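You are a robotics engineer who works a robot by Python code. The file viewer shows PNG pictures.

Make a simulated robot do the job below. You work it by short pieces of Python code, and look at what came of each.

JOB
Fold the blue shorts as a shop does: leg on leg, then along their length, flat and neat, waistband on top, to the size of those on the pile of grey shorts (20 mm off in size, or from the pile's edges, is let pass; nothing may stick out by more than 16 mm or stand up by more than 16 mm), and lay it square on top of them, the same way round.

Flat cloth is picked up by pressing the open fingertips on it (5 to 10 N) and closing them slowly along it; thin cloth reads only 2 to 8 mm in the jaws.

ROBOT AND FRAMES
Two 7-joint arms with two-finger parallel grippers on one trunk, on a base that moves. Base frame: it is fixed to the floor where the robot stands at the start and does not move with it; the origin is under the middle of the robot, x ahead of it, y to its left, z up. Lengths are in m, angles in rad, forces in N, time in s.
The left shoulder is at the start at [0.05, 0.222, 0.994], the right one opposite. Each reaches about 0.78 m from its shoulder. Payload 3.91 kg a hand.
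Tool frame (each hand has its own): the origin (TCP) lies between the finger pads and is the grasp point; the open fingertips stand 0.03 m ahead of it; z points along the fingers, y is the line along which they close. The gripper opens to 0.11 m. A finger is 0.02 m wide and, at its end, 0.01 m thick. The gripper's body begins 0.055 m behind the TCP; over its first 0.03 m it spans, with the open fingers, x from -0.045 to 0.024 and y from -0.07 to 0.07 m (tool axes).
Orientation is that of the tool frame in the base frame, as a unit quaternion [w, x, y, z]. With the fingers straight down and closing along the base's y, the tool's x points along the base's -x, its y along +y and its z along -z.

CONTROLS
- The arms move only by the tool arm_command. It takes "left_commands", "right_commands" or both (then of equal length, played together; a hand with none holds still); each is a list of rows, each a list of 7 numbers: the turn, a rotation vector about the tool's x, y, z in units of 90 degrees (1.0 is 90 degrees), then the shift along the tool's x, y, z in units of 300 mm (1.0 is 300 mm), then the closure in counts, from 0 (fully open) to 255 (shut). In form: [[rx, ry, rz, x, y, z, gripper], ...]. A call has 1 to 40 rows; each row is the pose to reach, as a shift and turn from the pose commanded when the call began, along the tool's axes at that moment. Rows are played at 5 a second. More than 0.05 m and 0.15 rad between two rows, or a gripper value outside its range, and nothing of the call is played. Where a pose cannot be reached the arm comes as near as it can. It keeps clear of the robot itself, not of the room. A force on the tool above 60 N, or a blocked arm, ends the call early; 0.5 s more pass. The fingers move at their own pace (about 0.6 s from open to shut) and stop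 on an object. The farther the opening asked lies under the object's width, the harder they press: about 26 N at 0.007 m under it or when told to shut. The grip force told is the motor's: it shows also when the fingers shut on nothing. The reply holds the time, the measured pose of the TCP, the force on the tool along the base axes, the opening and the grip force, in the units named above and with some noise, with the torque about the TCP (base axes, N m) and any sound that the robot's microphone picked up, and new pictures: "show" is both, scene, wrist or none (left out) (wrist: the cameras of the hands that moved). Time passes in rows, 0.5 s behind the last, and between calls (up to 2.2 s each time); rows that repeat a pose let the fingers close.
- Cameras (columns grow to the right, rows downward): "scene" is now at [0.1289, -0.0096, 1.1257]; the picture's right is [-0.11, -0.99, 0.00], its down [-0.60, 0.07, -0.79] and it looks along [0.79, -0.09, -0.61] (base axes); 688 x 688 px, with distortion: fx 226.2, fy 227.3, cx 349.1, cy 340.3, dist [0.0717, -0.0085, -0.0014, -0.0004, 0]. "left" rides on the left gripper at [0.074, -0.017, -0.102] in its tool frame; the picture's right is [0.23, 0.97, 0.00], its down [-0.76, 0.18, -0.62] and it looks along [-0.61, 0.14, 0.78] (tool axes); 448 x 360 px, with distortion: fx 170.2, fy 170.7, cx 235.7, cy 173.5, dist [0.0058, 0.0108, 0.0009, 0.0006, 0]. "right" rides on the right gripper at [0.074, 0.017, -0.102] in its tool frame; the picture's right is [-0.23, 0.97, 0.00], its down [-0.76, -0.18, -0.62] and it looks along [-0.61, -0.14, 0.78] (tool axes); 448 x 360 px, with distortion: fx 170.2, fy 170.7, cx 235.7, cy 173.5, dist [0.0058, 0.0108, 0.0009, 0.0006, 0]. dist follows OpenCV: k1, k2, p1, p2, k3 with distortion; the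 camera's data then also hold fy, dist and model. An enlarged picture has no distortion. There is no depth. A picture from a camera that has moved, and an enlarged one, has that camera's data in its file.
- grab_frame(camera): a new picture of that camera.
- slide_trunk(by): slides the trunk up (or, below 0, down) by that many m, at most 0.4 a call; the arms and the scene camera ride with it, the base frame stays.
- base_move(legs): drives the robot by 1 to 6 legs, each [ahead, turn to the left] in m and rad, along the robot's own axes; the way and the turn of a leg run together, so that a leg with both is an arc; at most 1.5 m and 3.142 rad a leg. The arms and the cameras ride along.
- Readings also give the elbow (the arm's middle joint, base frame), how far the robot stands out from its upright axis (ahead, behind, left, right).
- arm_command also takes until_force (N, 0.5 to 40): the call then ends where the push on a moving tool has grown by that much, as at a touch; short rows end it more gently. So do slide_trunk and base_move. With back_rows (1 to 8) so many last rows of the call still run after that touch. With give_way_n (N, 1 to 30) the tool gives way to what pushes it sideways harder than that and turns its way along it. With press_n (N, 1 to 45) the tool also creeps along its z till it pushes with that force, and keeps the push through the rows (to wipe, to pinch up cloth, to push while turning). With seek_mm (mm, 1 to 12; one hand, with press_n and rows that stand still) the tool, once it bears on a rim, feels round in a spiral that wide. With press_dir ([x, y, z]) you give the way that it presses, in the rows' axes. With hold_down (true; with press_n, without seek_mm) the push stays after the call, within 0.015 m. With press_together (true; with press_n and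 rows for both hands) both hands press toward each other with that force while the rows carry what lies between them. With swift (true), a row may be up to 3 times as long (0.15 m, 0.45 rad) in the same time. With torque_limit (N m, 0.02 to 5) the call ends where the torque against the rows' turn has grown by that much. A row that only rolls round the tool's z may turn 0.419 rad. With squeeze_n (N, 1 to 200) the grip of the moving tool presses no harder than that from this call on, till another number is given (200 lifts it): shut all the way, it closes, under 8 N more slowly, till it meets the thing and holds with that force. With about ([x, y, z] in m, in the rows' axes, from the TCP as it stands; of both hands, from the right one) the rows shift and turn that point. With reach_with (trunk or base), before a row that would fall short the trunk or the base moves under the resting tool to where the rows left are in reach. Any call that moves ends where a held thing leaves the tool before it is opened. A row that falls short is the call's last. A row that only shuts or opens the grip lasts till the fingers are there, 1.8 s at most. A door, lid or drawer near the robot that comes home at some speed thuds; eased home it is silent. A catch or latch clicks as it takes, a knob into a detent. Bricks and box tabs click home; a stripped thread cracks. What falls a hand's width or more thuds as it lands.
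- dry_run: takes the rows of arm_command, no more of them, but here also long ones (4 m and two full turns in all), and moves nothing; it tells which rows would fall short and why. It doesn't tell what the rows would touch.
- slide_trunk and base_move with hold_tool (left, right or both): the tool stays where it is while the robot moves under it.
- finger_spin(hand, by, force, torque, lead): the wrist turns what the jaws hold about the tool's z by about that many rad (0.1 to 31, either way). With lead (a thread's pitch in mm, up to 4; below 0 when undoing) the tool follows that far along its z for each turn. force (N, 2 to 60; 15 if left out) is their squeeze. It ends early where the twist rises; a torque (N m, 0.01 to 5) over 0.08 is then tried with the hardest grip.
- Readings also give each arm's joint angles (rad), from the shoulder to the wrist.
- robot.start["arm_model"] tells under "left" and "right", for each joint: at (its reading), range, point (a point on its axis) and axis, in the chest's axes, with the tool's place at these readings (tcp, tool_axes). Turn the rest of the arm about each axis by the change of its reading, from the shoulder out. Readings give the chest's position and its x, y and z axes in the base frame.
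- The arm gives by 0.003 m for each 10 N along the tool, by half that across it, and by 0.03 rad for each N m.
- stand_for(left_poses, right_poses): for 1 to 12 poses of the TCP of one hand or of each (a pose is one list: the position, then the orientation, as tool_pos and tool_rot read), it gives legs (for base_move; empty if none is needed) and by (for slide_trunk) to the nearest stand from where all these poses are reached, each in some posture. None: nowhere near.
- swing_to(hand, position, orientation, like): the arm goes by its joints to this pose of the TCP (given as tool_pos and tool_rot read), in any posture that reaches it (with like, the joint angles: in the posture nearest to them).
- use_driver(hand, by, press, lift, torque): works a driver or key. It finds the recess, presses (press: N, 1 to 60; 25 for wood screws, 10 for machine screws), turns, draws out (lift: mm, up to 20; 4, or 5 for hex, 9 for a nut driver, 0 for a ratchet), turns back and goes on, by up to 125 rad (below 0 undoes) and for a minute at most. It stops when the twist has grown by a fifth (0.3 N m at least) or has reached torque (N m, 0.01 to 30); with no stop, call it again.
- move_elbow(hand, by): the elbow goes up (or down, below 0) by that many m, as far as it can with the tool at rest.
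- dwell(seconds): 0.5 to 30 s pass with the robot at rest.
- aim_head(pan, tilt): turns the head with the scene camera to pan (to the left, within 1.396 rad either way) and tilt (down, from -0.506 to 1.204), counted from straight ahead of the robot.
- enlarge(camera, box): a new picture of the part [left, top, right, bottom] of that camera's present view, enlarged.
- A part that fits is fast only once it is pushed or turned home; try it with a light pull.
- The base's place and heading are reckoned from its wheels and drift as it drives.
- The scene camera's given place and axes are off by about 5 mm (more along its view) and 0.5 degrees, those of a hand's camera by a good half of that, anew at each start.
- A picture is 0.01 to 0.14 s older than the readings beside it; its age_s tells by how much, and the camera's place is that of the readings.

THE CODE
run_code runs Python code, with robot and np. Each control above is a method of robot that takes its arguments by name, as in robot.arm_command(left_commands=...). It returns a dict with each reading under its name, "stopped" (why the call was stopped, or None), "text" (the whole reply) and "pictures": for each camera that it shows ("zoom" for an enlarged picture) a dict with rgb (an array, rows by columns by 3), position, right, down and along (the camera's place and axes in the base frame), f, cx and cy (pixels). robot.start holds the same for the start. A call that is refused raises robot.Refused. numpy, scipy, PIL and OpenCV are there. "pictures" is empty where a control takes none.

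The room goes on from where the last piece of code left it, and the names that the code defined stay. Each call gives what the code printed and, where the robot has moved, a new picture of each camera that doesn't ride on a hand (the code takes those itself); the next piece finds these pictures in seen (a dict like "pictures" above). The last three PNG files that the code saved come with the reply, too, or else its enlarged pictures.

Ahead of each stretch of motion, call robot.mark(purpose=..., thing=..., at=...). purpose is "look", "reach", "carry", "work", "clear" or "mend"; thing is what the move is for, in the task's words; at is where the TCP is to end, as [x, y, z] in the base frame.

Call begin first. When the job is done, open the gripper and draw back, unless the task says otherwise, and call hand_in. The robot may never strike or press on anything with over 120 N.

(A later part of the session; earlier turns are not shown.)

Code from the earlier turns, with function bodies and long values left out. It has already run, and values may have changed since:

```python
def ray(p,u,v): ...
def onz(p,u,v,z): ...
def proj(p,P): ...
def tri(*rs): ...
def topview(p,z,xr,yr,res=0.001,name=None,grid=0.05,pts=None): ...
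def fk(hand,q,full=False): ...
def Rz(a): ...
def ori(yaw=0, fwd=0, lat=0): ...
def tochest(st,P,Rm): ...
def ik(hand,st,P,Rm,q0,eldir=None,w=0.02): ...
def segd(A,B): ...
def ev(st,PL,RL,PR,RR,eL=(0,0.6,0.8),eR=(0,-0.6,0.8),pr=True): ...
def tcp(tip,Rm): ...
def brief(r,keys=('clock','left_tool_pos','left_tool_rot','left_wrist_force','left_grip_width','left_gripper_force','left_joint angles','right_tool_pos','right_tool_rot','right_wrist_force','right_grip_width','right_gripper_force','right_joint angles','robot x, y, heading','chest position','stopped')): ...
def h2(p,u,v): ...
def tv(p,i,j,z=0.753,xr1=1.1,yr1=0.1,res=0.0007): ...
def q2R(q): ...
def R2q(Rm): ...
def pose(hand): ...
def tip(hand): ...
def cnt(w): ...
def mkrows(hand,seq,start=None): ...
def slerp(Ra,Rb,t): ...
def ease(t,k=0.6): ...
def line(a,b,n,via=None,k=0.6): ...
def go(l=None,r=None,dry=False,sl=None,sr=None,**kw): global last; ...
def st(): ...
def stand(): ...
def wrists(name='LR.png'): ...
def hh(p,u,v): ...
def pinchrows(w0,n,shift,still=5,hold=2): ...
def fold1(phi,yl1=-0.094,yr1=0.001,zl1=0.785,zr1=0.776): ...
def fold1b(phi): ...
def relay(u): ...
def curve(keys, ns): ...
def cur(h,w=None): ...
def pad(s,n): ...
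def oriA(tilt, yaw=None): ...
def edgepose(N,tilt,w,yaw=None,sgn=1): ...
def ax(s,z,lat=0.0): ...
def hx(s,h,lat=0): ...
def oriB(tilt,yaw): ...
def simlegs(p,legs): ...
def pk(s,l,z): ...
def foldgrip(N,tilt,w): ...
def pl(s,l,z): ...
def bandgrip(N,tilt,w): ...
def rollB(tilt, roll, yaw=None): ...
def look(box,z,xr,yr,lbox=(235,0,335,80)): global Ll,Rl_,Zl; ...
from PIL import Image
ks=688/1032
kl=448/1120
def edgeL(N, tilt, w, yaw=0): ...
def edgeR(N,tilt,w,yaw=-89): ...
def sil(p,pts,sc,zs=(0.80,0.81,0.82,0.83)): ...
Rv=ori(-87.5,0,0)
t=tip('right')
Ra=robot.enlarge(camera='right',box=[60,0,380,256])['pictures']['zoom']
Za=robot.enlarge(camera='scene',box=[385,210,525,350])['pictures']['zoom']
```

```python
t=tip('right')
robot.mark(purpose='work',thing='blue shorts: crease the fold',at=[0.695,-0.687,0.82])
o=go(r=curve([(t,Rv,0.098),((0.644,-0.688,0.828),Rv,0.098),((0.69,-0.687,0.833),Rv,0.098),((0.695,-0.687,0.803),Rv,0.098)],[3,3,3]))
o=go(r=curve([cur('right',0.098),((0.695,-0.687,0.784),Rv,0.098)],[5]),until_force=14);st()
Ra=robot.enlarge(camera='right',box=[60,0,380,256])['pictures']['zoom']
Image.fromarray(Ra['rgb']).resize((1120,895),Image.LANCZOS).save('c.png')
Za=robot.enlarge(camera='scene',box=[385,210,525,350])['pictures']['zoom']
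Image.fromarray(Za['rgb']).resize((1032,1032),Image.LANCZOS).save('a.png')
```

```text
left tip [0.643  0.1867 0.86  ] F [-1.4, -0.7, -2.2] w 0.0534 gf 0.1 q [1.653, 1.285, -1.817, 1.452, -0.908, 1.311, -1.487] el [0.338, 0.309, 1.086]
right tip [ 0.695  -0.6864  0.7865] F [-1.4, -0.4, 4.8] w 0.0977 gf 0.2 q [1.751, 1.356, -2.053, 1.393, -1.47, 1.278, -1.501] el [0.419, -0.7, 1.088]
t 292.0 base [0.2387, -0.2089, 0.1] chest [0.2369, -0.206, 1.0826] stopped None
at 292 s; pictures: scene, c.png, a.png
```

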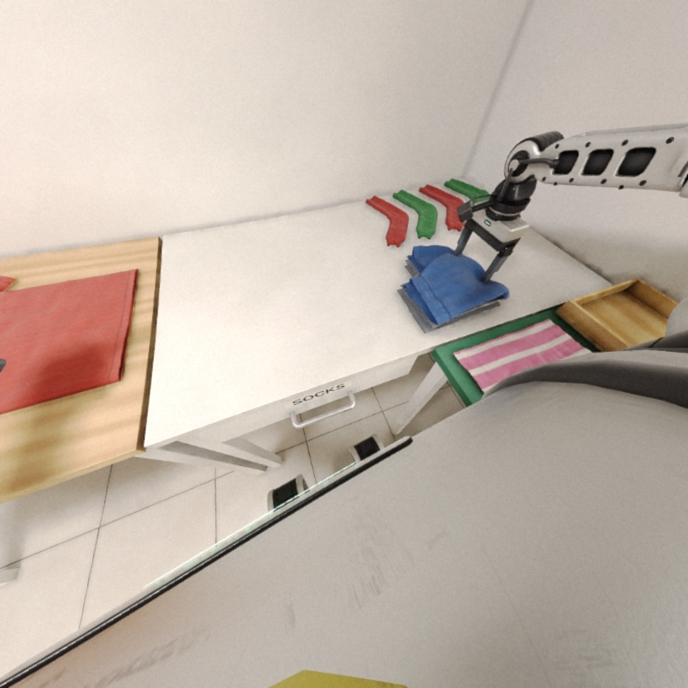

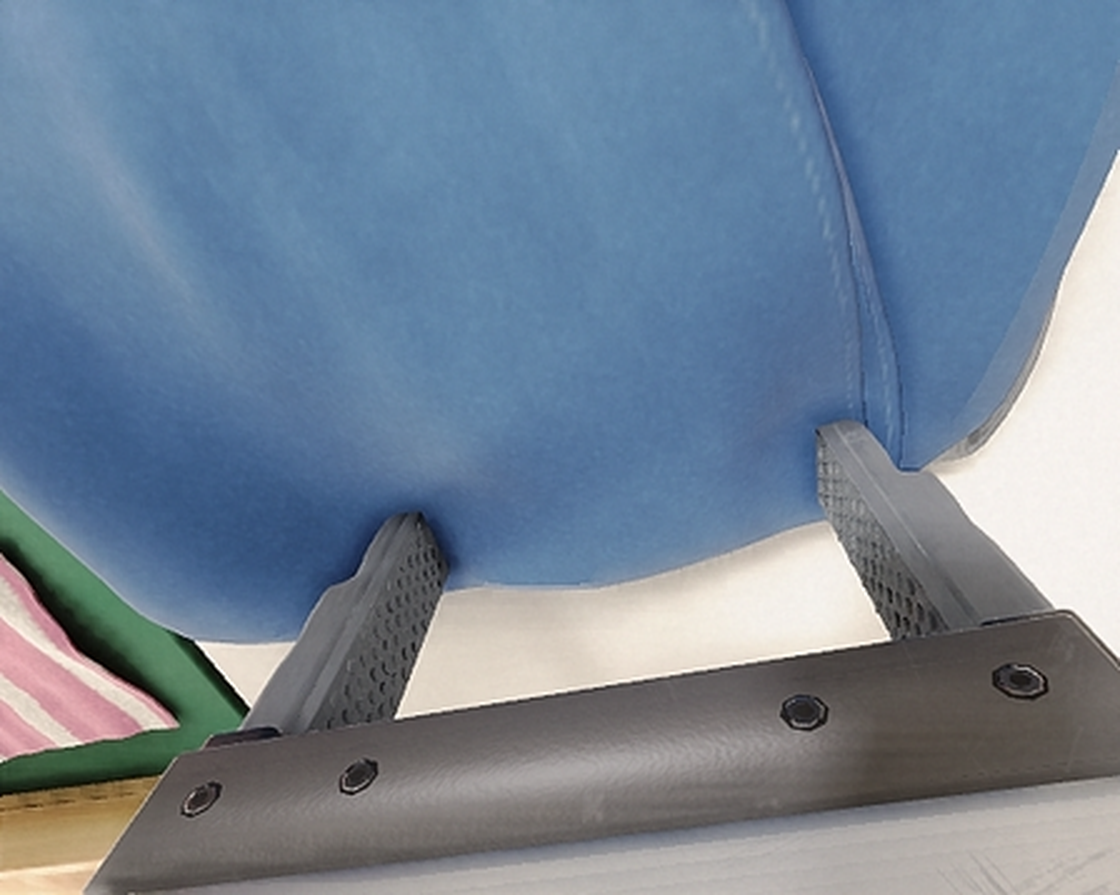

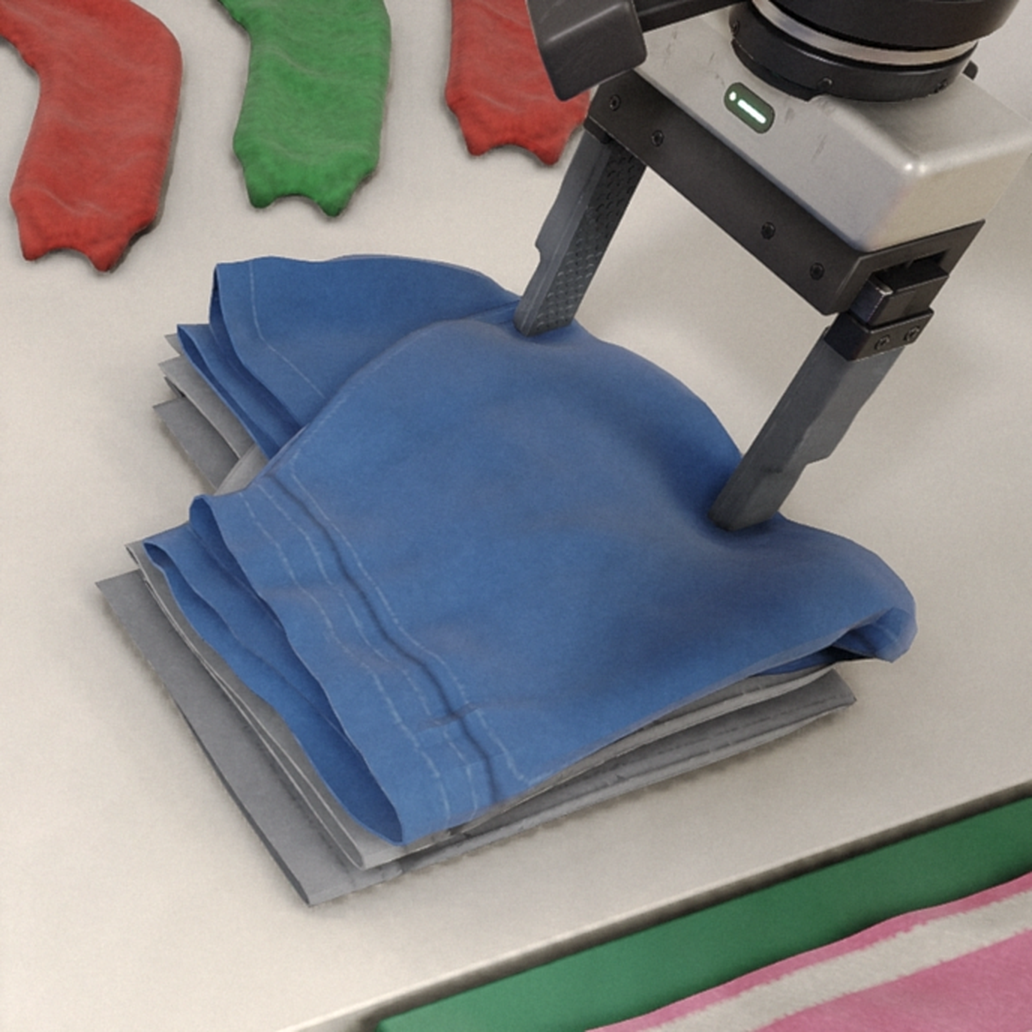

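```python
t=tip('right');Rh=oriB(0,-96)
robot.mark(purpose='work',thing='blue shorts: press the outer edge of the legs flat',at=[0.769,-0.608,0.82])
sr=curve([(t,Rv,0.098),((0.70,-0.683,0.83),Rv,0.098),((0.745,-0.64,0.85),slerp(Rv,Rh,0.55),0.075),((0.765,-0.609,0.828),Rh,0.055),((0.767,-0.608,0.803),Rh,0.055)],[3,7,6,2])
o=go(r=sr,dry=True)
if 'every row' in o['text']:
    o=go(r=sr)
    o=go(r=curve([cur('right',0.055),((0.770,-0.608,0.778),Rh,0.055)],[6]),until_force=10);st()
    Ra=robot.enlarge(camera='right',box=[60,40,380,296])['pictures']['zoom']
    Image.fromarray(Ra['rgb']).resize((1120,895),Image.LANCZOS).save('c.png')
    Za=robot.enlarge(camera='scene',box=[385,210,525,350])['pictures']['zoom']
    Image.fromarray(Za['rgb']).resize((1032,1032),Image.LANCZOS).save('a.png')
```

```text
every row is in reach
left tip [0.643  0.1867 0.8599] F [-1.0, -0.7, -0.9] w 0.0534 gf 0.1 q [1.656, 1.286, -1.817, 1.454, -0.908, 1.314, -1.484] el [0.338, 0.309, 1.085]
right tip [ 0.7704 -0.6083  0.7825] F [-1.4, 0.6, 7.8] w 0.0545 gf 0.0 q [1.703, 1.04, -2.07, 1.222, -1.368, 1.23, 0.333] el [0.499, -0.652, 1.093]
t 297.9 base [0.2387, -0.2089, 0.1] chest [0.2368, -0.206, 1.0808] stopped None
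at 298 s; pictures: scene, c.png, a.png
```

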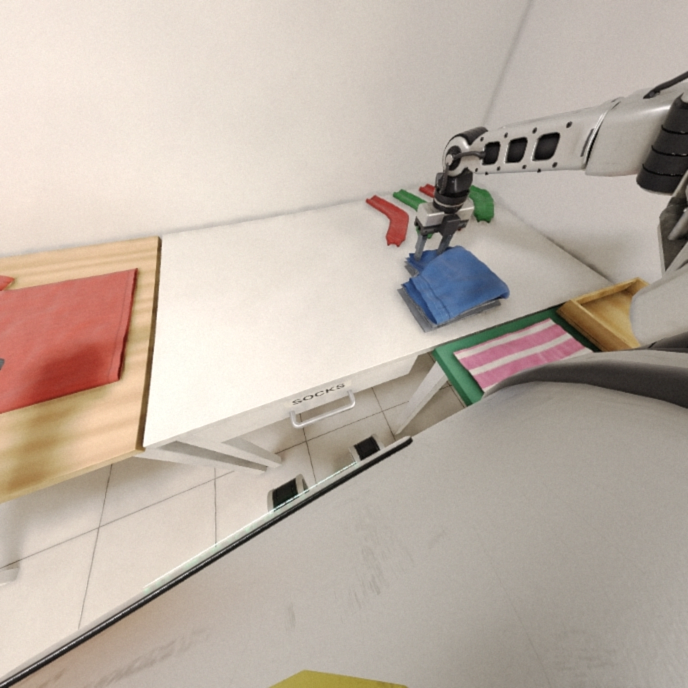

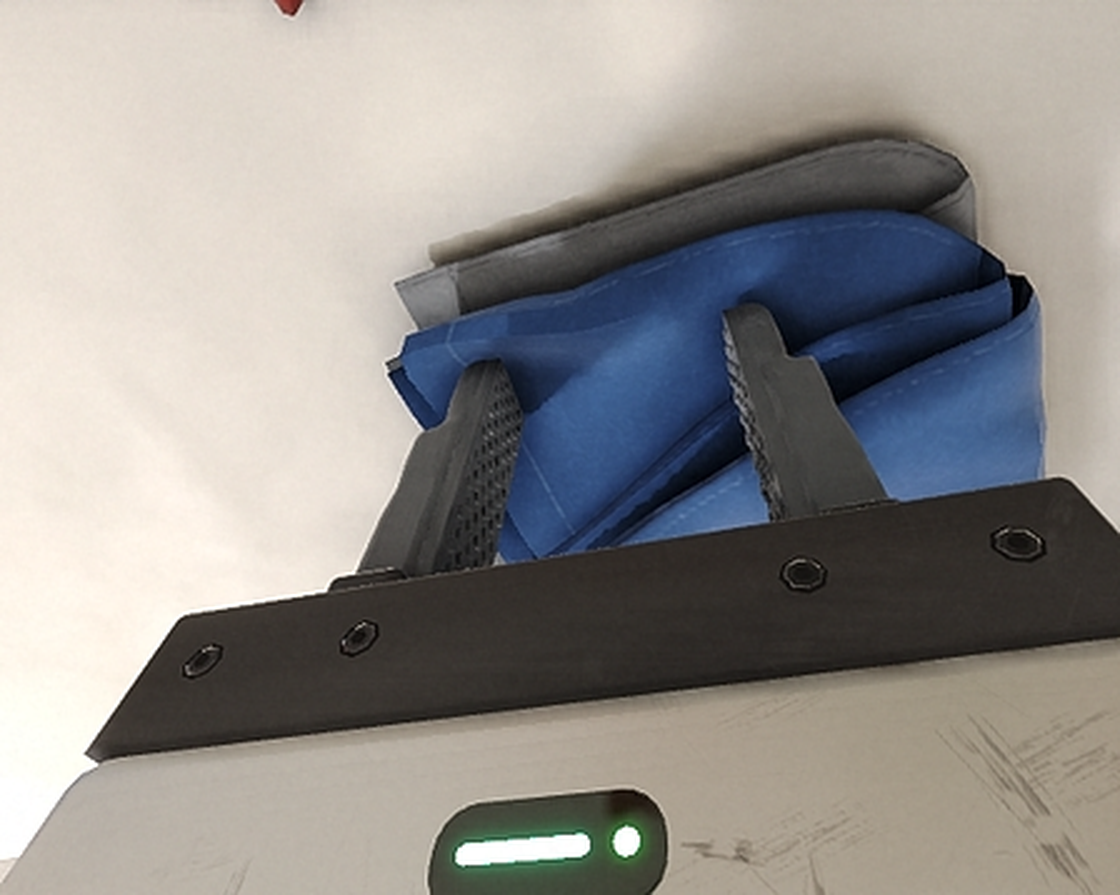

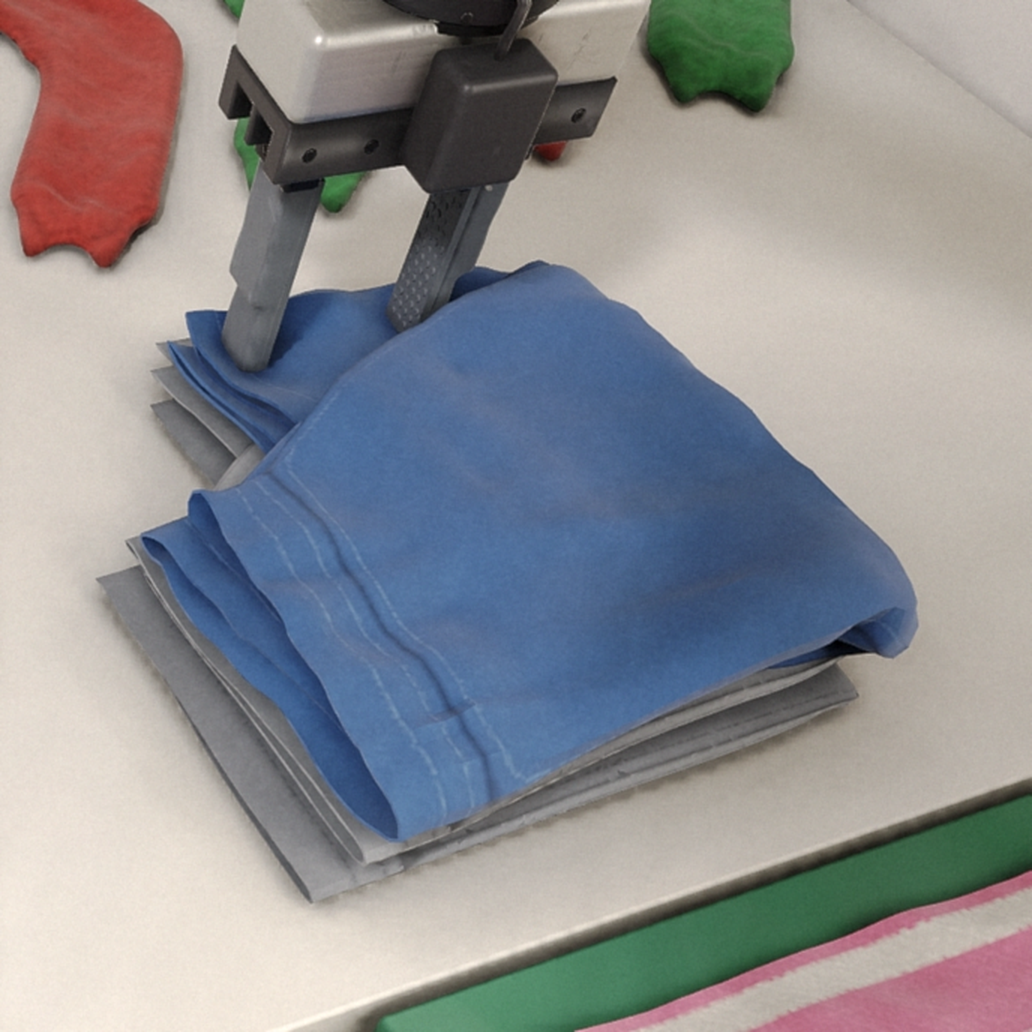

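```python
t=tip('right')
robot.mark(purpose='clear',thing='blue shorts on the pile',at=[0.62,-0.29,0.84])
sr=curve([(t,Rh,0.055),((0.765,-0.605,0.825),Rh,0.06),((0.68,-0.53,0.90),oriB(18,-90),0.10)],[3,7])
o=go(r=sr);st()
R1_=robot.enlarge(camera='right',box=[150,20,410,228])['pictures']['zoom']
Image.fromarray(R1_['rgb']).resize((1120,895),Image.LANCZOS).save('c.png')
Za=robot.enlarge(camera='scene',box=[385,210,525,350])['pictures']['zoom']
Image.fromarray(Za['rgb']).resize((1032,1032),Image.LANCZOS).save('a.png')
topview(R1_,0.79,(0.52,0.84),(-0.76,-0.44),res=0.0004,grid=0.02,name='top1.png');
```

```text
left tip [0.6433 0.1864 0.86  ] F [-0.5, -1.0, -0.8] w 0.0534 gf 0.0 q [1.658, 1.286, -1.815, 1.454, -0.908, 1.318, -1.482] el [0.338, 0.309, 1.084]
right tip [ 0.6799 -0.5296  0.8964] F [-0.5, 1.4, -1.4] w 0.0998 gf 0.1 q [2.084, 1.075, -2.121, 1.899, -1.585, 1.651, 0.852] el [0.476, -0.661, 1.147]
t 300.8 base [0.2387, -0.2089, 0.1] chest [0.2373, -0.2065, 1.0794] stopped None
at 301 s; pictures: scene, c.png, a.png, top1.png
```

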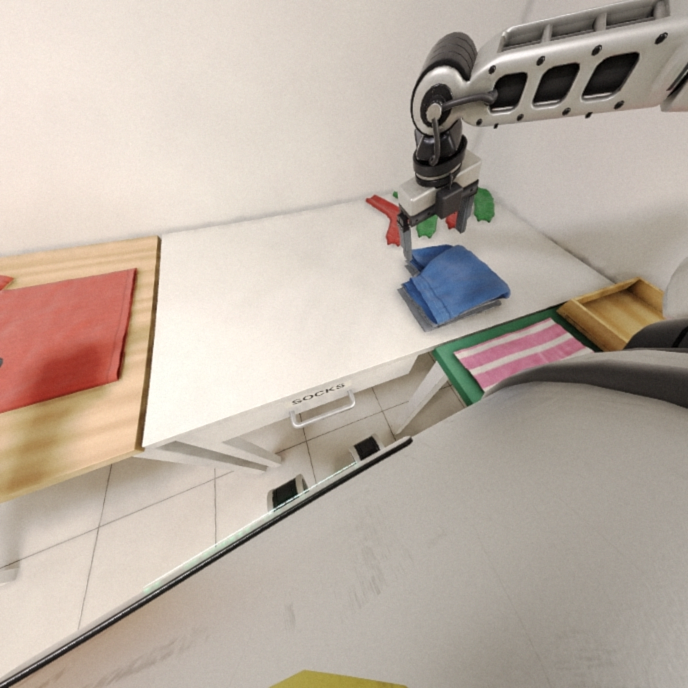

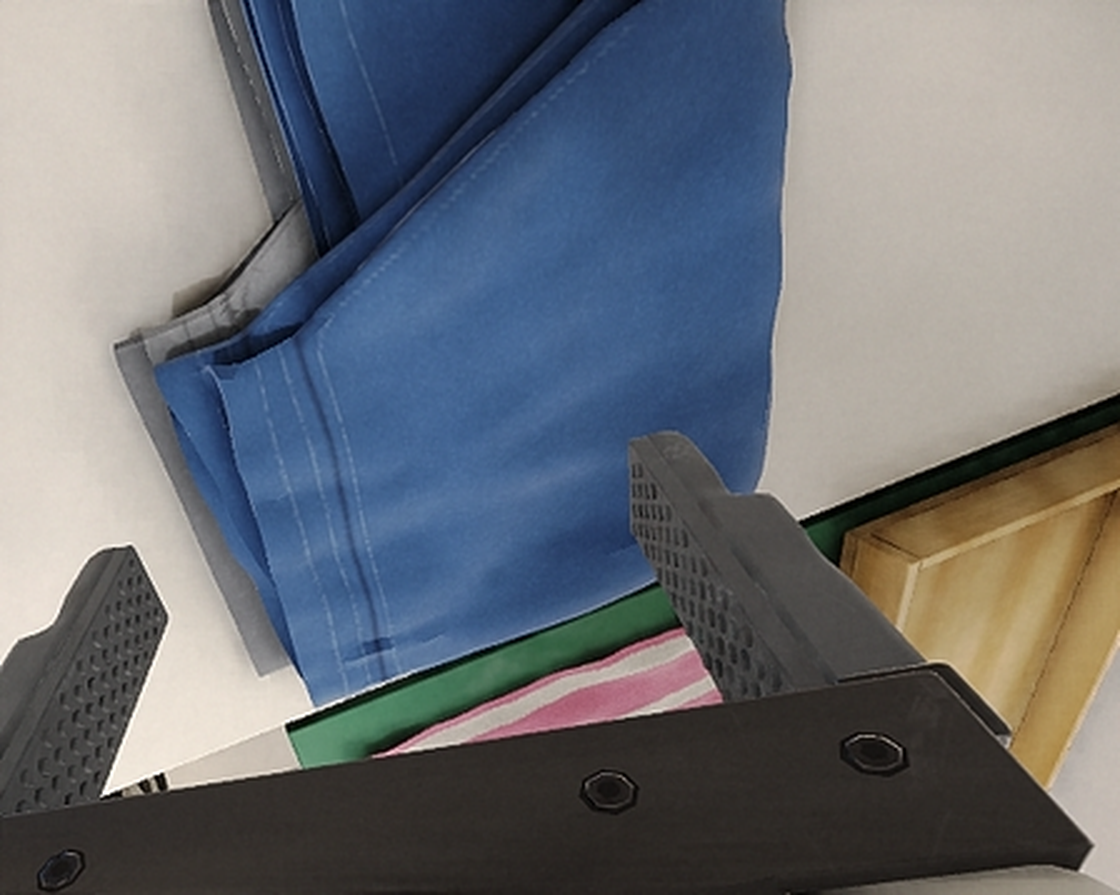

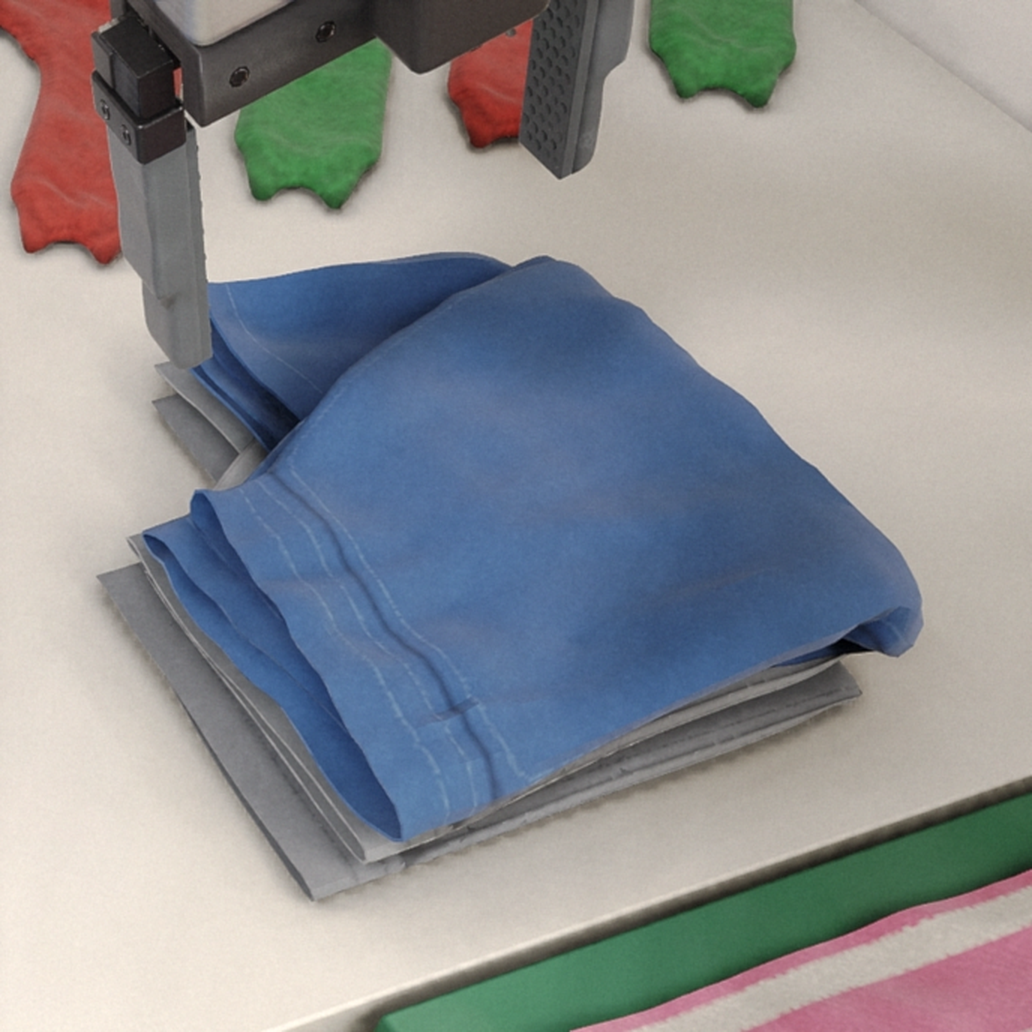

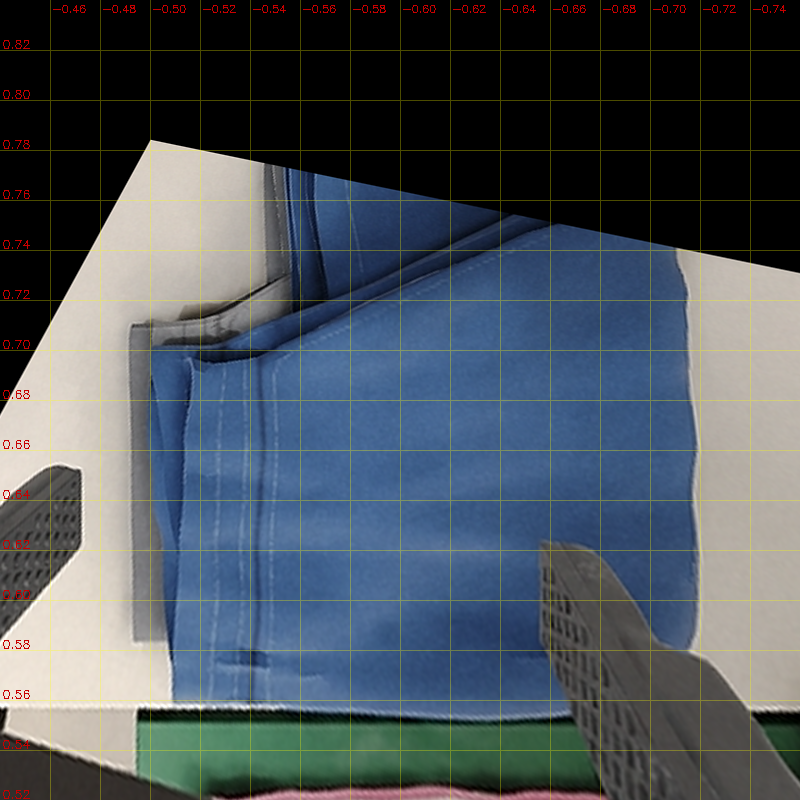

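```python
sr=curve([cur('right'),((0.635,-0.41,0.87),oriB(38,-90),0.06),((0.61,-0.33,0.80),oriB(55,-90),0.035)],[6,6])
o=go(r=sr,dry=True)
if 'every row' in o['text']:
    o=go(r=sr);st()
    F_=robot.grab_frame(camera='right')['pictures']['right']
    uv=proj(F_,[[x,y,z_] for x in(0.55,0.81) for y in(-0.48,-0.72) for z_ in(0.76,0.83)]);print(uv.min(0),uv.max(0))
    Image.fromarray(F_['rgb']).resize((1120,900)).save('b.png')
    bx=[max(0,uv[:,0].min()),max(0,uv[:,1].min()),min(448,uv[:,0].max()),min(360,uv[:,1].max())]
    R2_=robot.enlarge(camera='right',box=[int(v) for v in bx])['pictures']['zoom']
    Image.fromarray(R2_['rgb']).resize((1120,895),Image.LANCZOS).save('c.png')
    Za=robot.enlarge(camera='scene',box=[392,228,518,340])['pictures']['zoom']
    Image.fromarray(Za['rgb']).resize((1032,1032),Image.LANCZOS).save('a.png');print(R2_['position'])
```

```text
every row is in reach
left tip [0.6434 0.1865 0.8598] F [0.3, 0.4, -0.4] w 0.0534 gf 0.2 q [1.658, 1.286, -1.815, 1.454, -0.908, 1.318, -1.482] el [0.338, 0.309, 1.084]
right tip [ 0.6101 -0.33    0.799 ] F [-1.0, -1.1, 0.9] w 0.0348 gf 0.1 q [1.702, -0.009, -2.258, 1.611, -1.388, 1.843, 1.616] el [0.603, -0.374, 1.106]
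t 303.6 base [0.2387, -0.2089, 0.1] chest [0.2373, -0.2064, 1.0796] stopped None
[ 245.49   -639.2954] [429.4818 130.7106]
[ 0.6833 -0.232   0.8886]
at 304 s; pictures: scene, b.png, c.png, a.png
```

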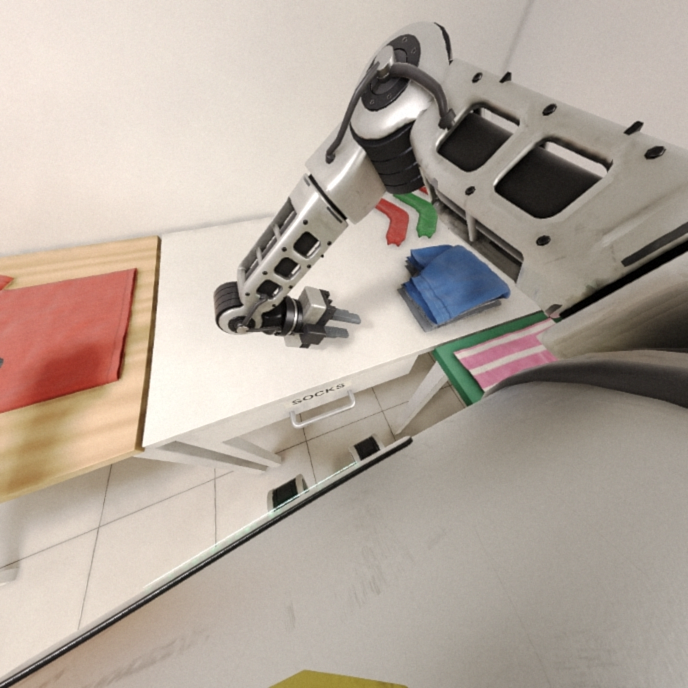

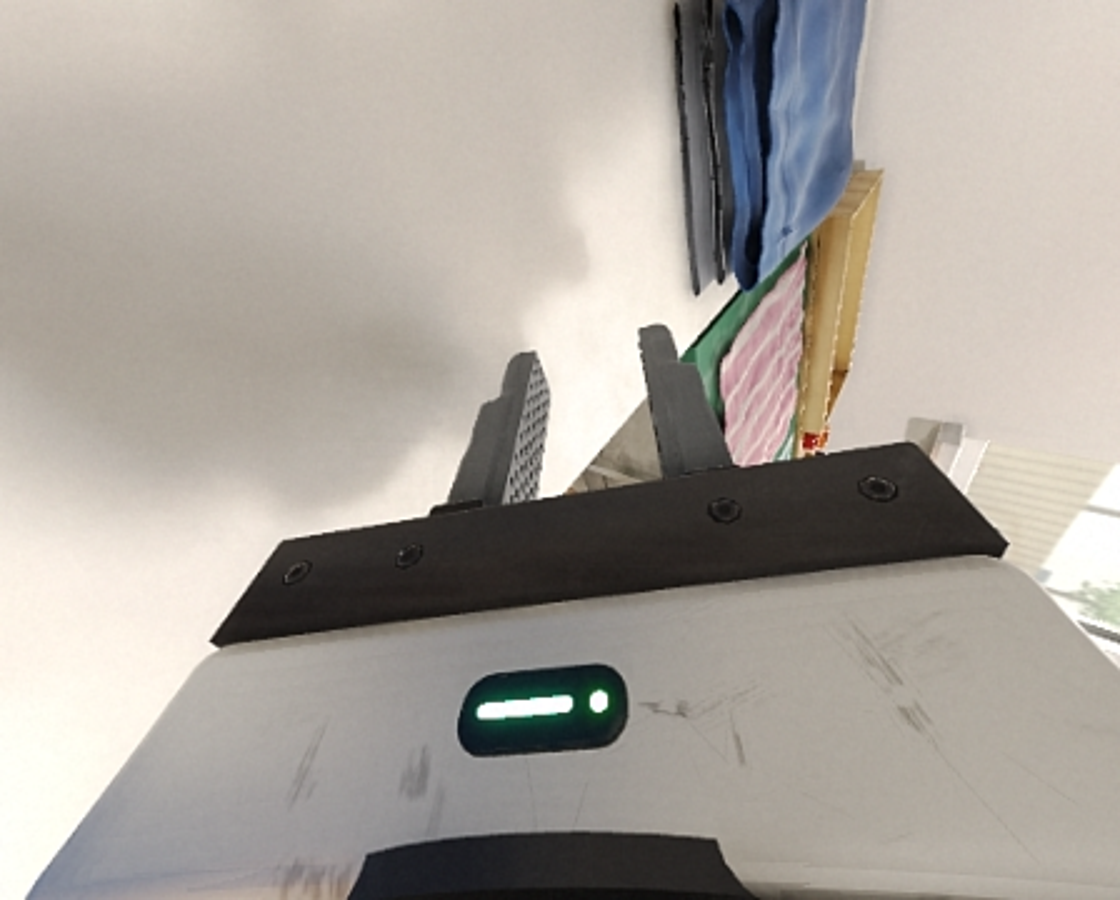

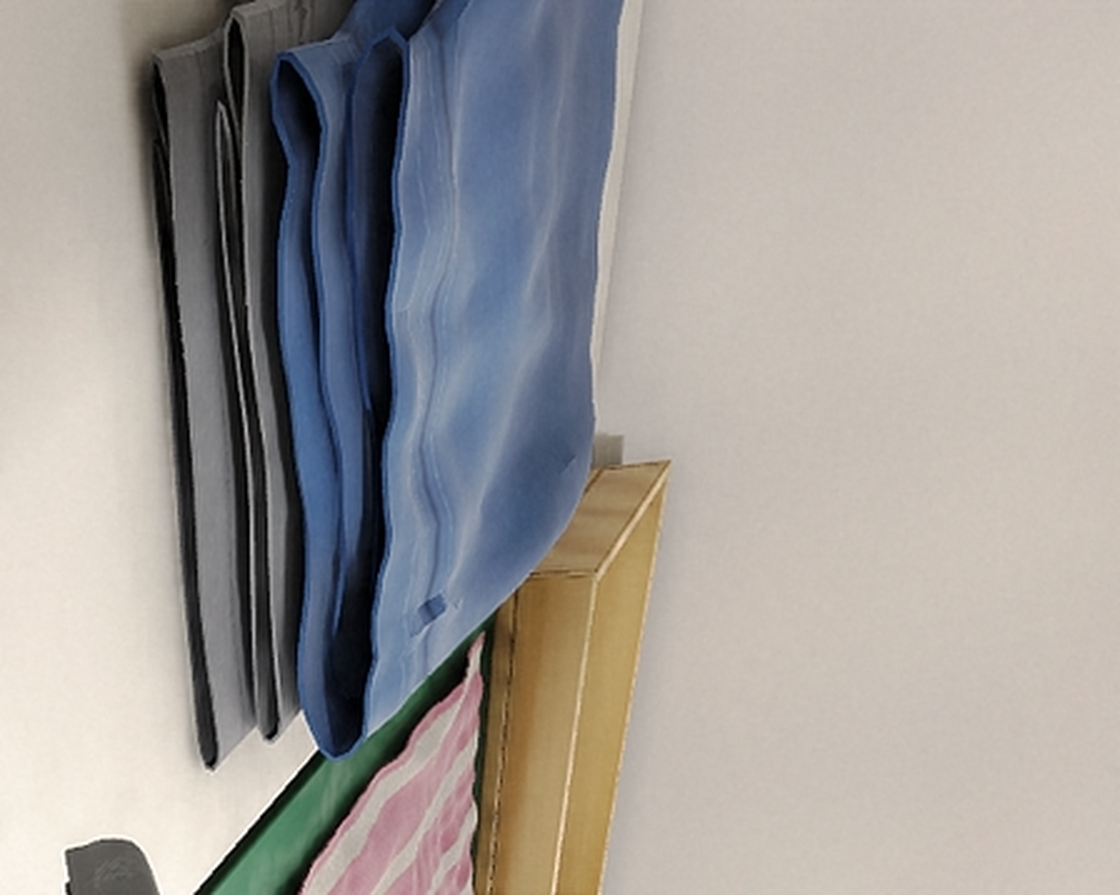

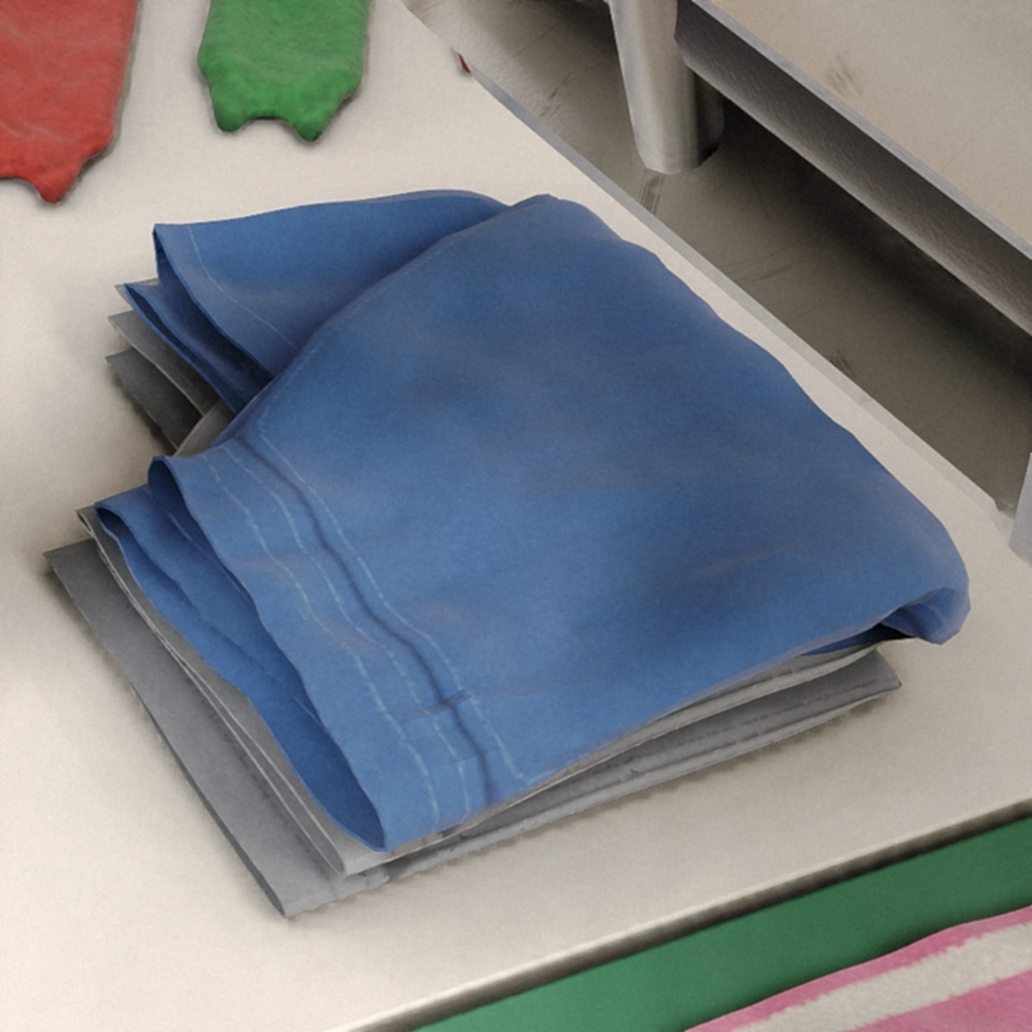

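```python
def T3(n_,s=None,r1=None,r2=None):
    rs=[]
    if s: rs.append(ray(Za,s[0]*ks,s[1]*ks))
    if r1: rs.append(ray(R1_,r1[0]*kl,r1[1]*kl))
    if r2: rs.append(ray(R2_,r2[0]*kl,r2[1]*kl))
    P,e=tri(*rs);print(n_,P.round(4),e);return P
T3('T band outer',(96,505),(156,367),(282,53))
T3('O band outer',(155,458),(207,367),(392,30))
T3('band seam',(384,851),(314,707),(340,760))
T3('pucker',(447,700),(378,645),(432,610))
T3('grey top outer',(77,512),(138,330),(236,8))
T3('grey top seam',(346,874),None,(270,740))
T3('grey low outer',(43,553),(113,345),(157,52))
T3('grey low seam',(286,917),(260,675),(210,769))
def ony(p,u,v,y):
    o,d=ray(p,u,v);return o+d*(y-o[1])/d[1]
print('low-view silhouette: height if it lies at y=-0.64,-0.67,-0.69,-0.70')
for uv in((624,5),(612,130),(598,250),(590,350),(595,425),(585,490),(560,540),(520,590)):
    print(uv,[ony(R2_,uv[0]*kl,uv[1]*kl,y)[[0,2]].round(3).tolist() for y in(-0.64,-0.67,-0.69,-0.70)])
print('top band edge in low view (at y=-0.512)')
for uv in((408,50),(397,170),(392,300),(386,450),(384,530),(374,660),(362,745)):print(uv,ony(R2_,uv[0]*kl,uv[1]*kl,-0.512).round(3))
print('scene silhouette');sil(Za,[(552,195),(590,210),(660,260),(780,365),(860,445),(940,520),(968,590),(945,643)],ks,(0.785,0.795,0.805,0.815))
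print('overhead silhouette');sil(R1_,[(785,10),(792,70),(784,250),(773,360),(762,480)],kl,(0.785,0.795,0.805,0.815))
print('outer leg edge scene');sil(Za,[(154,225),(250,215),(350,200),(450,189)],ks,(0.785,0.795,0.805,0.815))
```

```text
T band outer [ 0.6987 -0.5006  0.7833] [0.0027, 0.0011, 0.0023]
O band outer [ 0.6972 -0.5148  0.7986] [0.0028, 0.0013, 0.0025]
band seam [ 0.5569 -0.5082  0.7899] [0.0037, 0.0015, 0.0037]
pucker [ 0.5852 -0.5389  0.8041] [0.0028, 0.0015, 0.0028]
grey top outer [ 0.7072 -0.5002  0.7742] [0.0033, 0.0018, 0.003]
grey top seam [ 0.5623 -0.5054  0.7733] [0.003, 0.003]
grey low outer [ 0.7042 -0.4903  0.7628] [0.0032, 0.0012, 0.0027]
grey low seam [ 0.5615 -0.4917  0.761 ] [0.0031, 0.0015, 0.003]
low-view silhouette: height if it lies at y=-0.64,-0.67,-0.69,-0.70
(624, 5) [[0.694, 0.818], [0.694, 0.813], [0.695, 0.809], [0.695, 0.808]]
(612, 130) [[0.67, 0.819], [0.669, 0.813], [0.668, 0.81], [0.668, 0.808]]
(598, 250) [[0.645, 0.819], [0.642, 0.813], [0.641, 0.81], [0.64, 0.808]]
(590, 350) [[0.622, 0.819], [0.618, 0.814], [0.615, 0.811], [0.613, 0.809]]
(595, 425) [[0.603, 0.823], [0.597, 0.818], [0.593, 0.815], [0.591, 0.814]]
(585, 490) [[0.586, 0.823], [0.579, 0.818], [0.574, 0.815], [0.572, 0.813]]
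(560, 540) [[0.572, 0.817], [0.564, 0.812], [0.559, 0.809], [0.556, 0.807]]
(520, 590) [[0.558, 0.807], [0.549, 0.801], [0.543, 0.797], [0.54, 0.795]]
top band edge in low view (at y=-0.512)
(408, 50) [ 0.694 -0.512  0.805]
(397, 170) [ 0.677 -0.512  0.804]
(392, 300) [ 0.656 -0.512  0.803]
(386, 450) [ 0.629 -0.512  0.803]
(384, 530) [ 0.613 -0.512  0.803]
(374, 660) [ 0.583 -0.512  0.801]
(362, 745) [ 0.561 -0.512  0.798]
scene silhouette
(552, 195) [[0.773, -0.707], [0.762, -0.695], [0.751, -0.683], [0.741, -0.671]]
(590, 210) [[0.762, -0.714], [0.751, -0.702], [0.741, -0.69], [0.73, -0.677]]
(660, 260) [[0.732, -0.72], [0.722, -0.708], [0.713, -0.695], [0.703, -0.683]]
(780, 365) [[0.677, -0.724], [0.668, -0.711], [0.66, -0.699], [0.651, -0.686]]
(860, 445) [[0.639, -0.723], [0.631, -0.711], [0.624, -0.698], [0.616, -0.686]]
(940, 520) [[0.605, -0.724], [0.598, -0.711], [0.592, -0.699], [0.585, -0.686]]
(968, 590) [[0.579, -0.712], [0.573, -0.7], [0.568, -0.688], [0.562, -0.676]]
(945, 643) [[0.565, -0.692], [0.56, -0.681], [0.554, -0.669], [0.549, -0.657]]
overhead silhouette
(785, 10) [[0.738, -0.715], [0.739, -0.707], [0.739, -0.698], [0.74, -0.689]]
(792, 70) [[0.723, -0.72], [0.724, -0.711], [0.725, -0.702], [0.726, -0.693]]
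(784, 250) [[0.67, -0.723], [0.674, -0.714], [0.677, -0.705], [0.68, -0.696]]
(773, 360) [[0.631, -0.723], [0.636, -0.714], [0.641, -0.705], [0.646, -0.696]]
(762, 480) [[0.58, -0.724], [0.587, -0.715], [0.594, -0.706], [0.601, -0.697]]
outer leg edge scene
(154, 225) [[0.804, -0.575], [0.793, -0.566], [0.781, -0.557], [0.77, -0.548]]
(250, 215) [[0.798, -0.607], [0.787, -0.597], [0.775, -0.588], [0.764, -0.578]]
(350, 200) [[0.794, -0.642], [0.783, -0.632], [0.771, -0.621], [0.76, -0.611]]
(450, 189) [[0.787, -0.677], [0.776, -0.665], [0.765, -0.654], [0.754, -0.643]]
at 304 s; pictures: none, as the robot has not moved
```

```python
Rw=ori(92.5,0,0);k0=cur('right')
sr=curve([k0,((0.615,-0.42,0.865),slerp(k0[1],Rw,0.35),0.05),((0.62,-0.60,0.885),slerp(k0[1],Rw,0.8),0.075),((0.625,-0.692,0.86),Rw,0.08)],[6,7,6])
o=go(r=sr,dry=True)
if 'every row' in o['text']:
    robot.mark(purpose='work',thing='blue shorts: crease the fold',at=[0.625,-0.692,0.82])
    o=go(r=sr);st()
    R3_=robot.enlarge(camera='right',box=[60,20,360,260])['pictures']['zoom']
    Image.fromarray(R3_['rgb']).resize((1120,895),Image.LANCZOS).save('c.png');print(R3_['position'])
    topview(R3_,0.785,(0.52,0.84),(-0.78,-0.50),res=0.0004,grid=0.02,name='top1.png');
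```

```text
every row is in reach
left tip [0.6433 0.1864 0.8601] F [0.1, 0.1, -0.6] w 0.0534 gf 0.1 q [1.656, 1.286, -1.815, 1.454, -0.908, 1.316, -1.484] el [0.338, 0.309, 1.084]
right tip [ 0.624  -0.6922  0.8598] F [1.3, 1.0, 1.5] w 0.0798 gf 0.0 q [2.21, 1.665, -2.157, 1.71, -1.618, 1.625, 1.686] el [0.337, -0.719, 1.065]
t 307.8 base [0.2387, -0.2089, 0.1] chest [0.2372, -0.2064, 1.0805] stopped None
[ 0.6097 -0.7674  0.9916]
at 308 s; pictures: scene, c.png, top1.png
```

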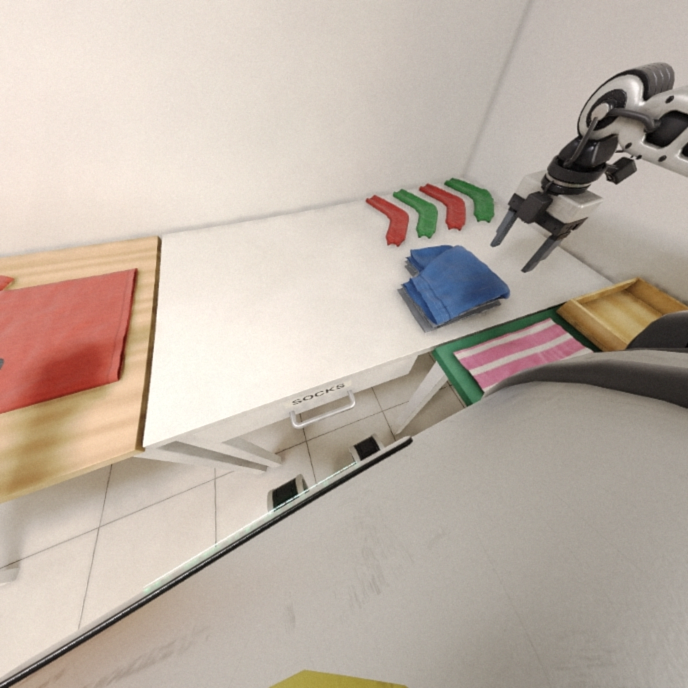

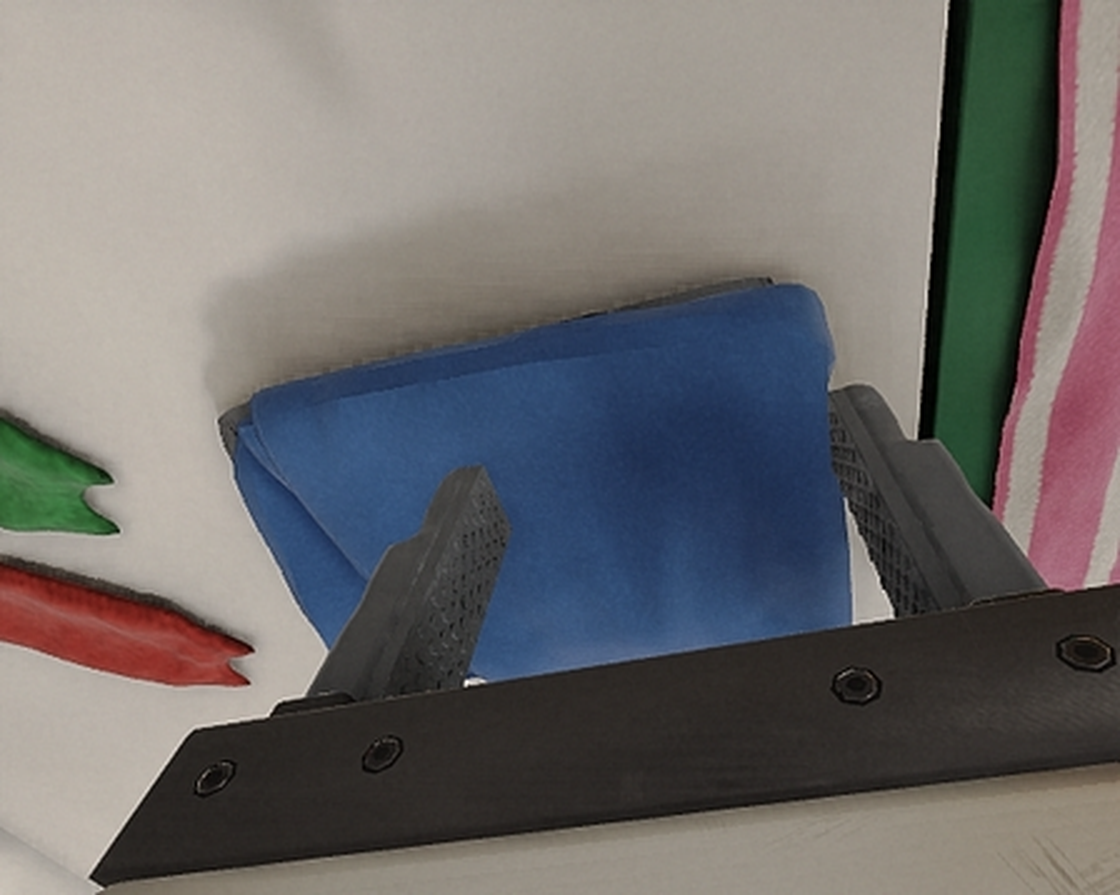

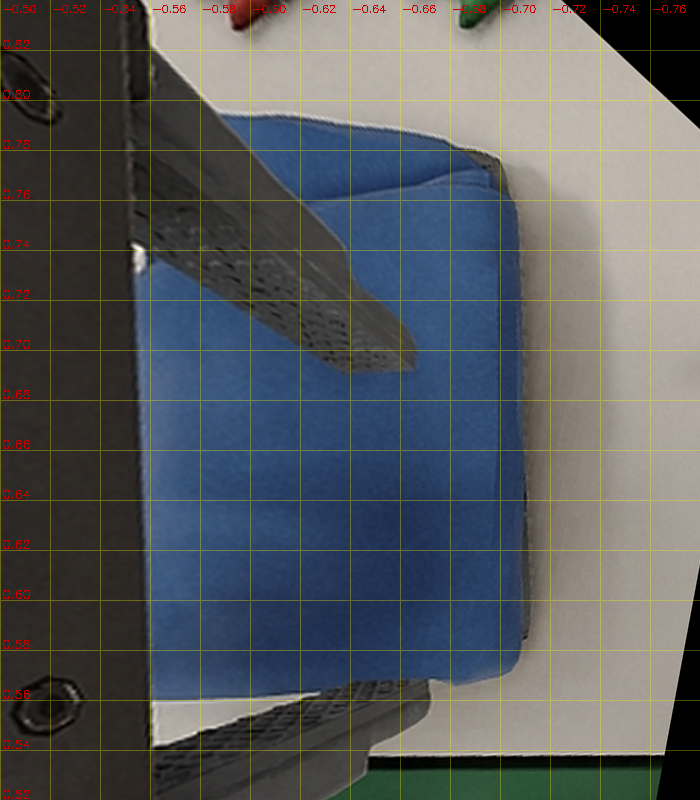

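```python
def dab(keys,ns,c,w,zlow,zup=0.828,n0=3):
    keys+= [((c[0],c[1],zup),Rw,w),((c[0],c[1],zlow+0.008),Rw,w),((c[0],c[1],zlow),Rw,w),((c[0],c[1],zlow),Rw,w),((c[0],c[1],zup-0.004),Rw,w)]
    ns+=[n0,2,2,1,3]
keys=[cur('right',0.08)];ns=[]
dab(keys,ns,(0.626,-0.692),0.08,0.783,n0=2)
dab(keys,ns,(0.667,-0.691),0.098,0.783)
sr=curve(keys,ns)
robot.mark(purpose='work',thing='blue shorts: crease the fold',at=[0.667,-0.691,0.815])
o=go(r=sr);st()
Za=robot.enlarge(camera='scene',box=[392,228,518,340])['pictures']['zoom']
Image.fromarray(Za['rgb']).resize((1032,1032),Image.LANCZOS).save('a.png')
R3_=robot.enlarge(camera='right',box=[60,20,360,260])['pictures']['zoom']
Image.fromarray(R3_['rgb']).resize((1120,895),Image.LANCZOS).save('c.png')
```

```text
left tip [0.6434 0.1864 0.8601] F [0.1, 0.1, -0.3] w 0.0534 gf 0.0 q [1.656, 1.286, -1.815, 1.454, -0.908, 1.316, -1.484] el [0.338, 0.309, 1.084]
right tip [ 0.6675 -0.6905  0.8238] F [-1.1, 2.9, 0.4] w 0.0977 gf 0.1 q [1.99, 1.482, -2.147, 1.536, -1.525, 1.414, 1.674] el [0.383, -0.711, 1.088]
t 312.5 base [0.2387, -0.2089, 0.1] chest [0.2373, -0.2064, 1.0805] stopped None
at 312 s; pictures: scene, a.png, c.png
```

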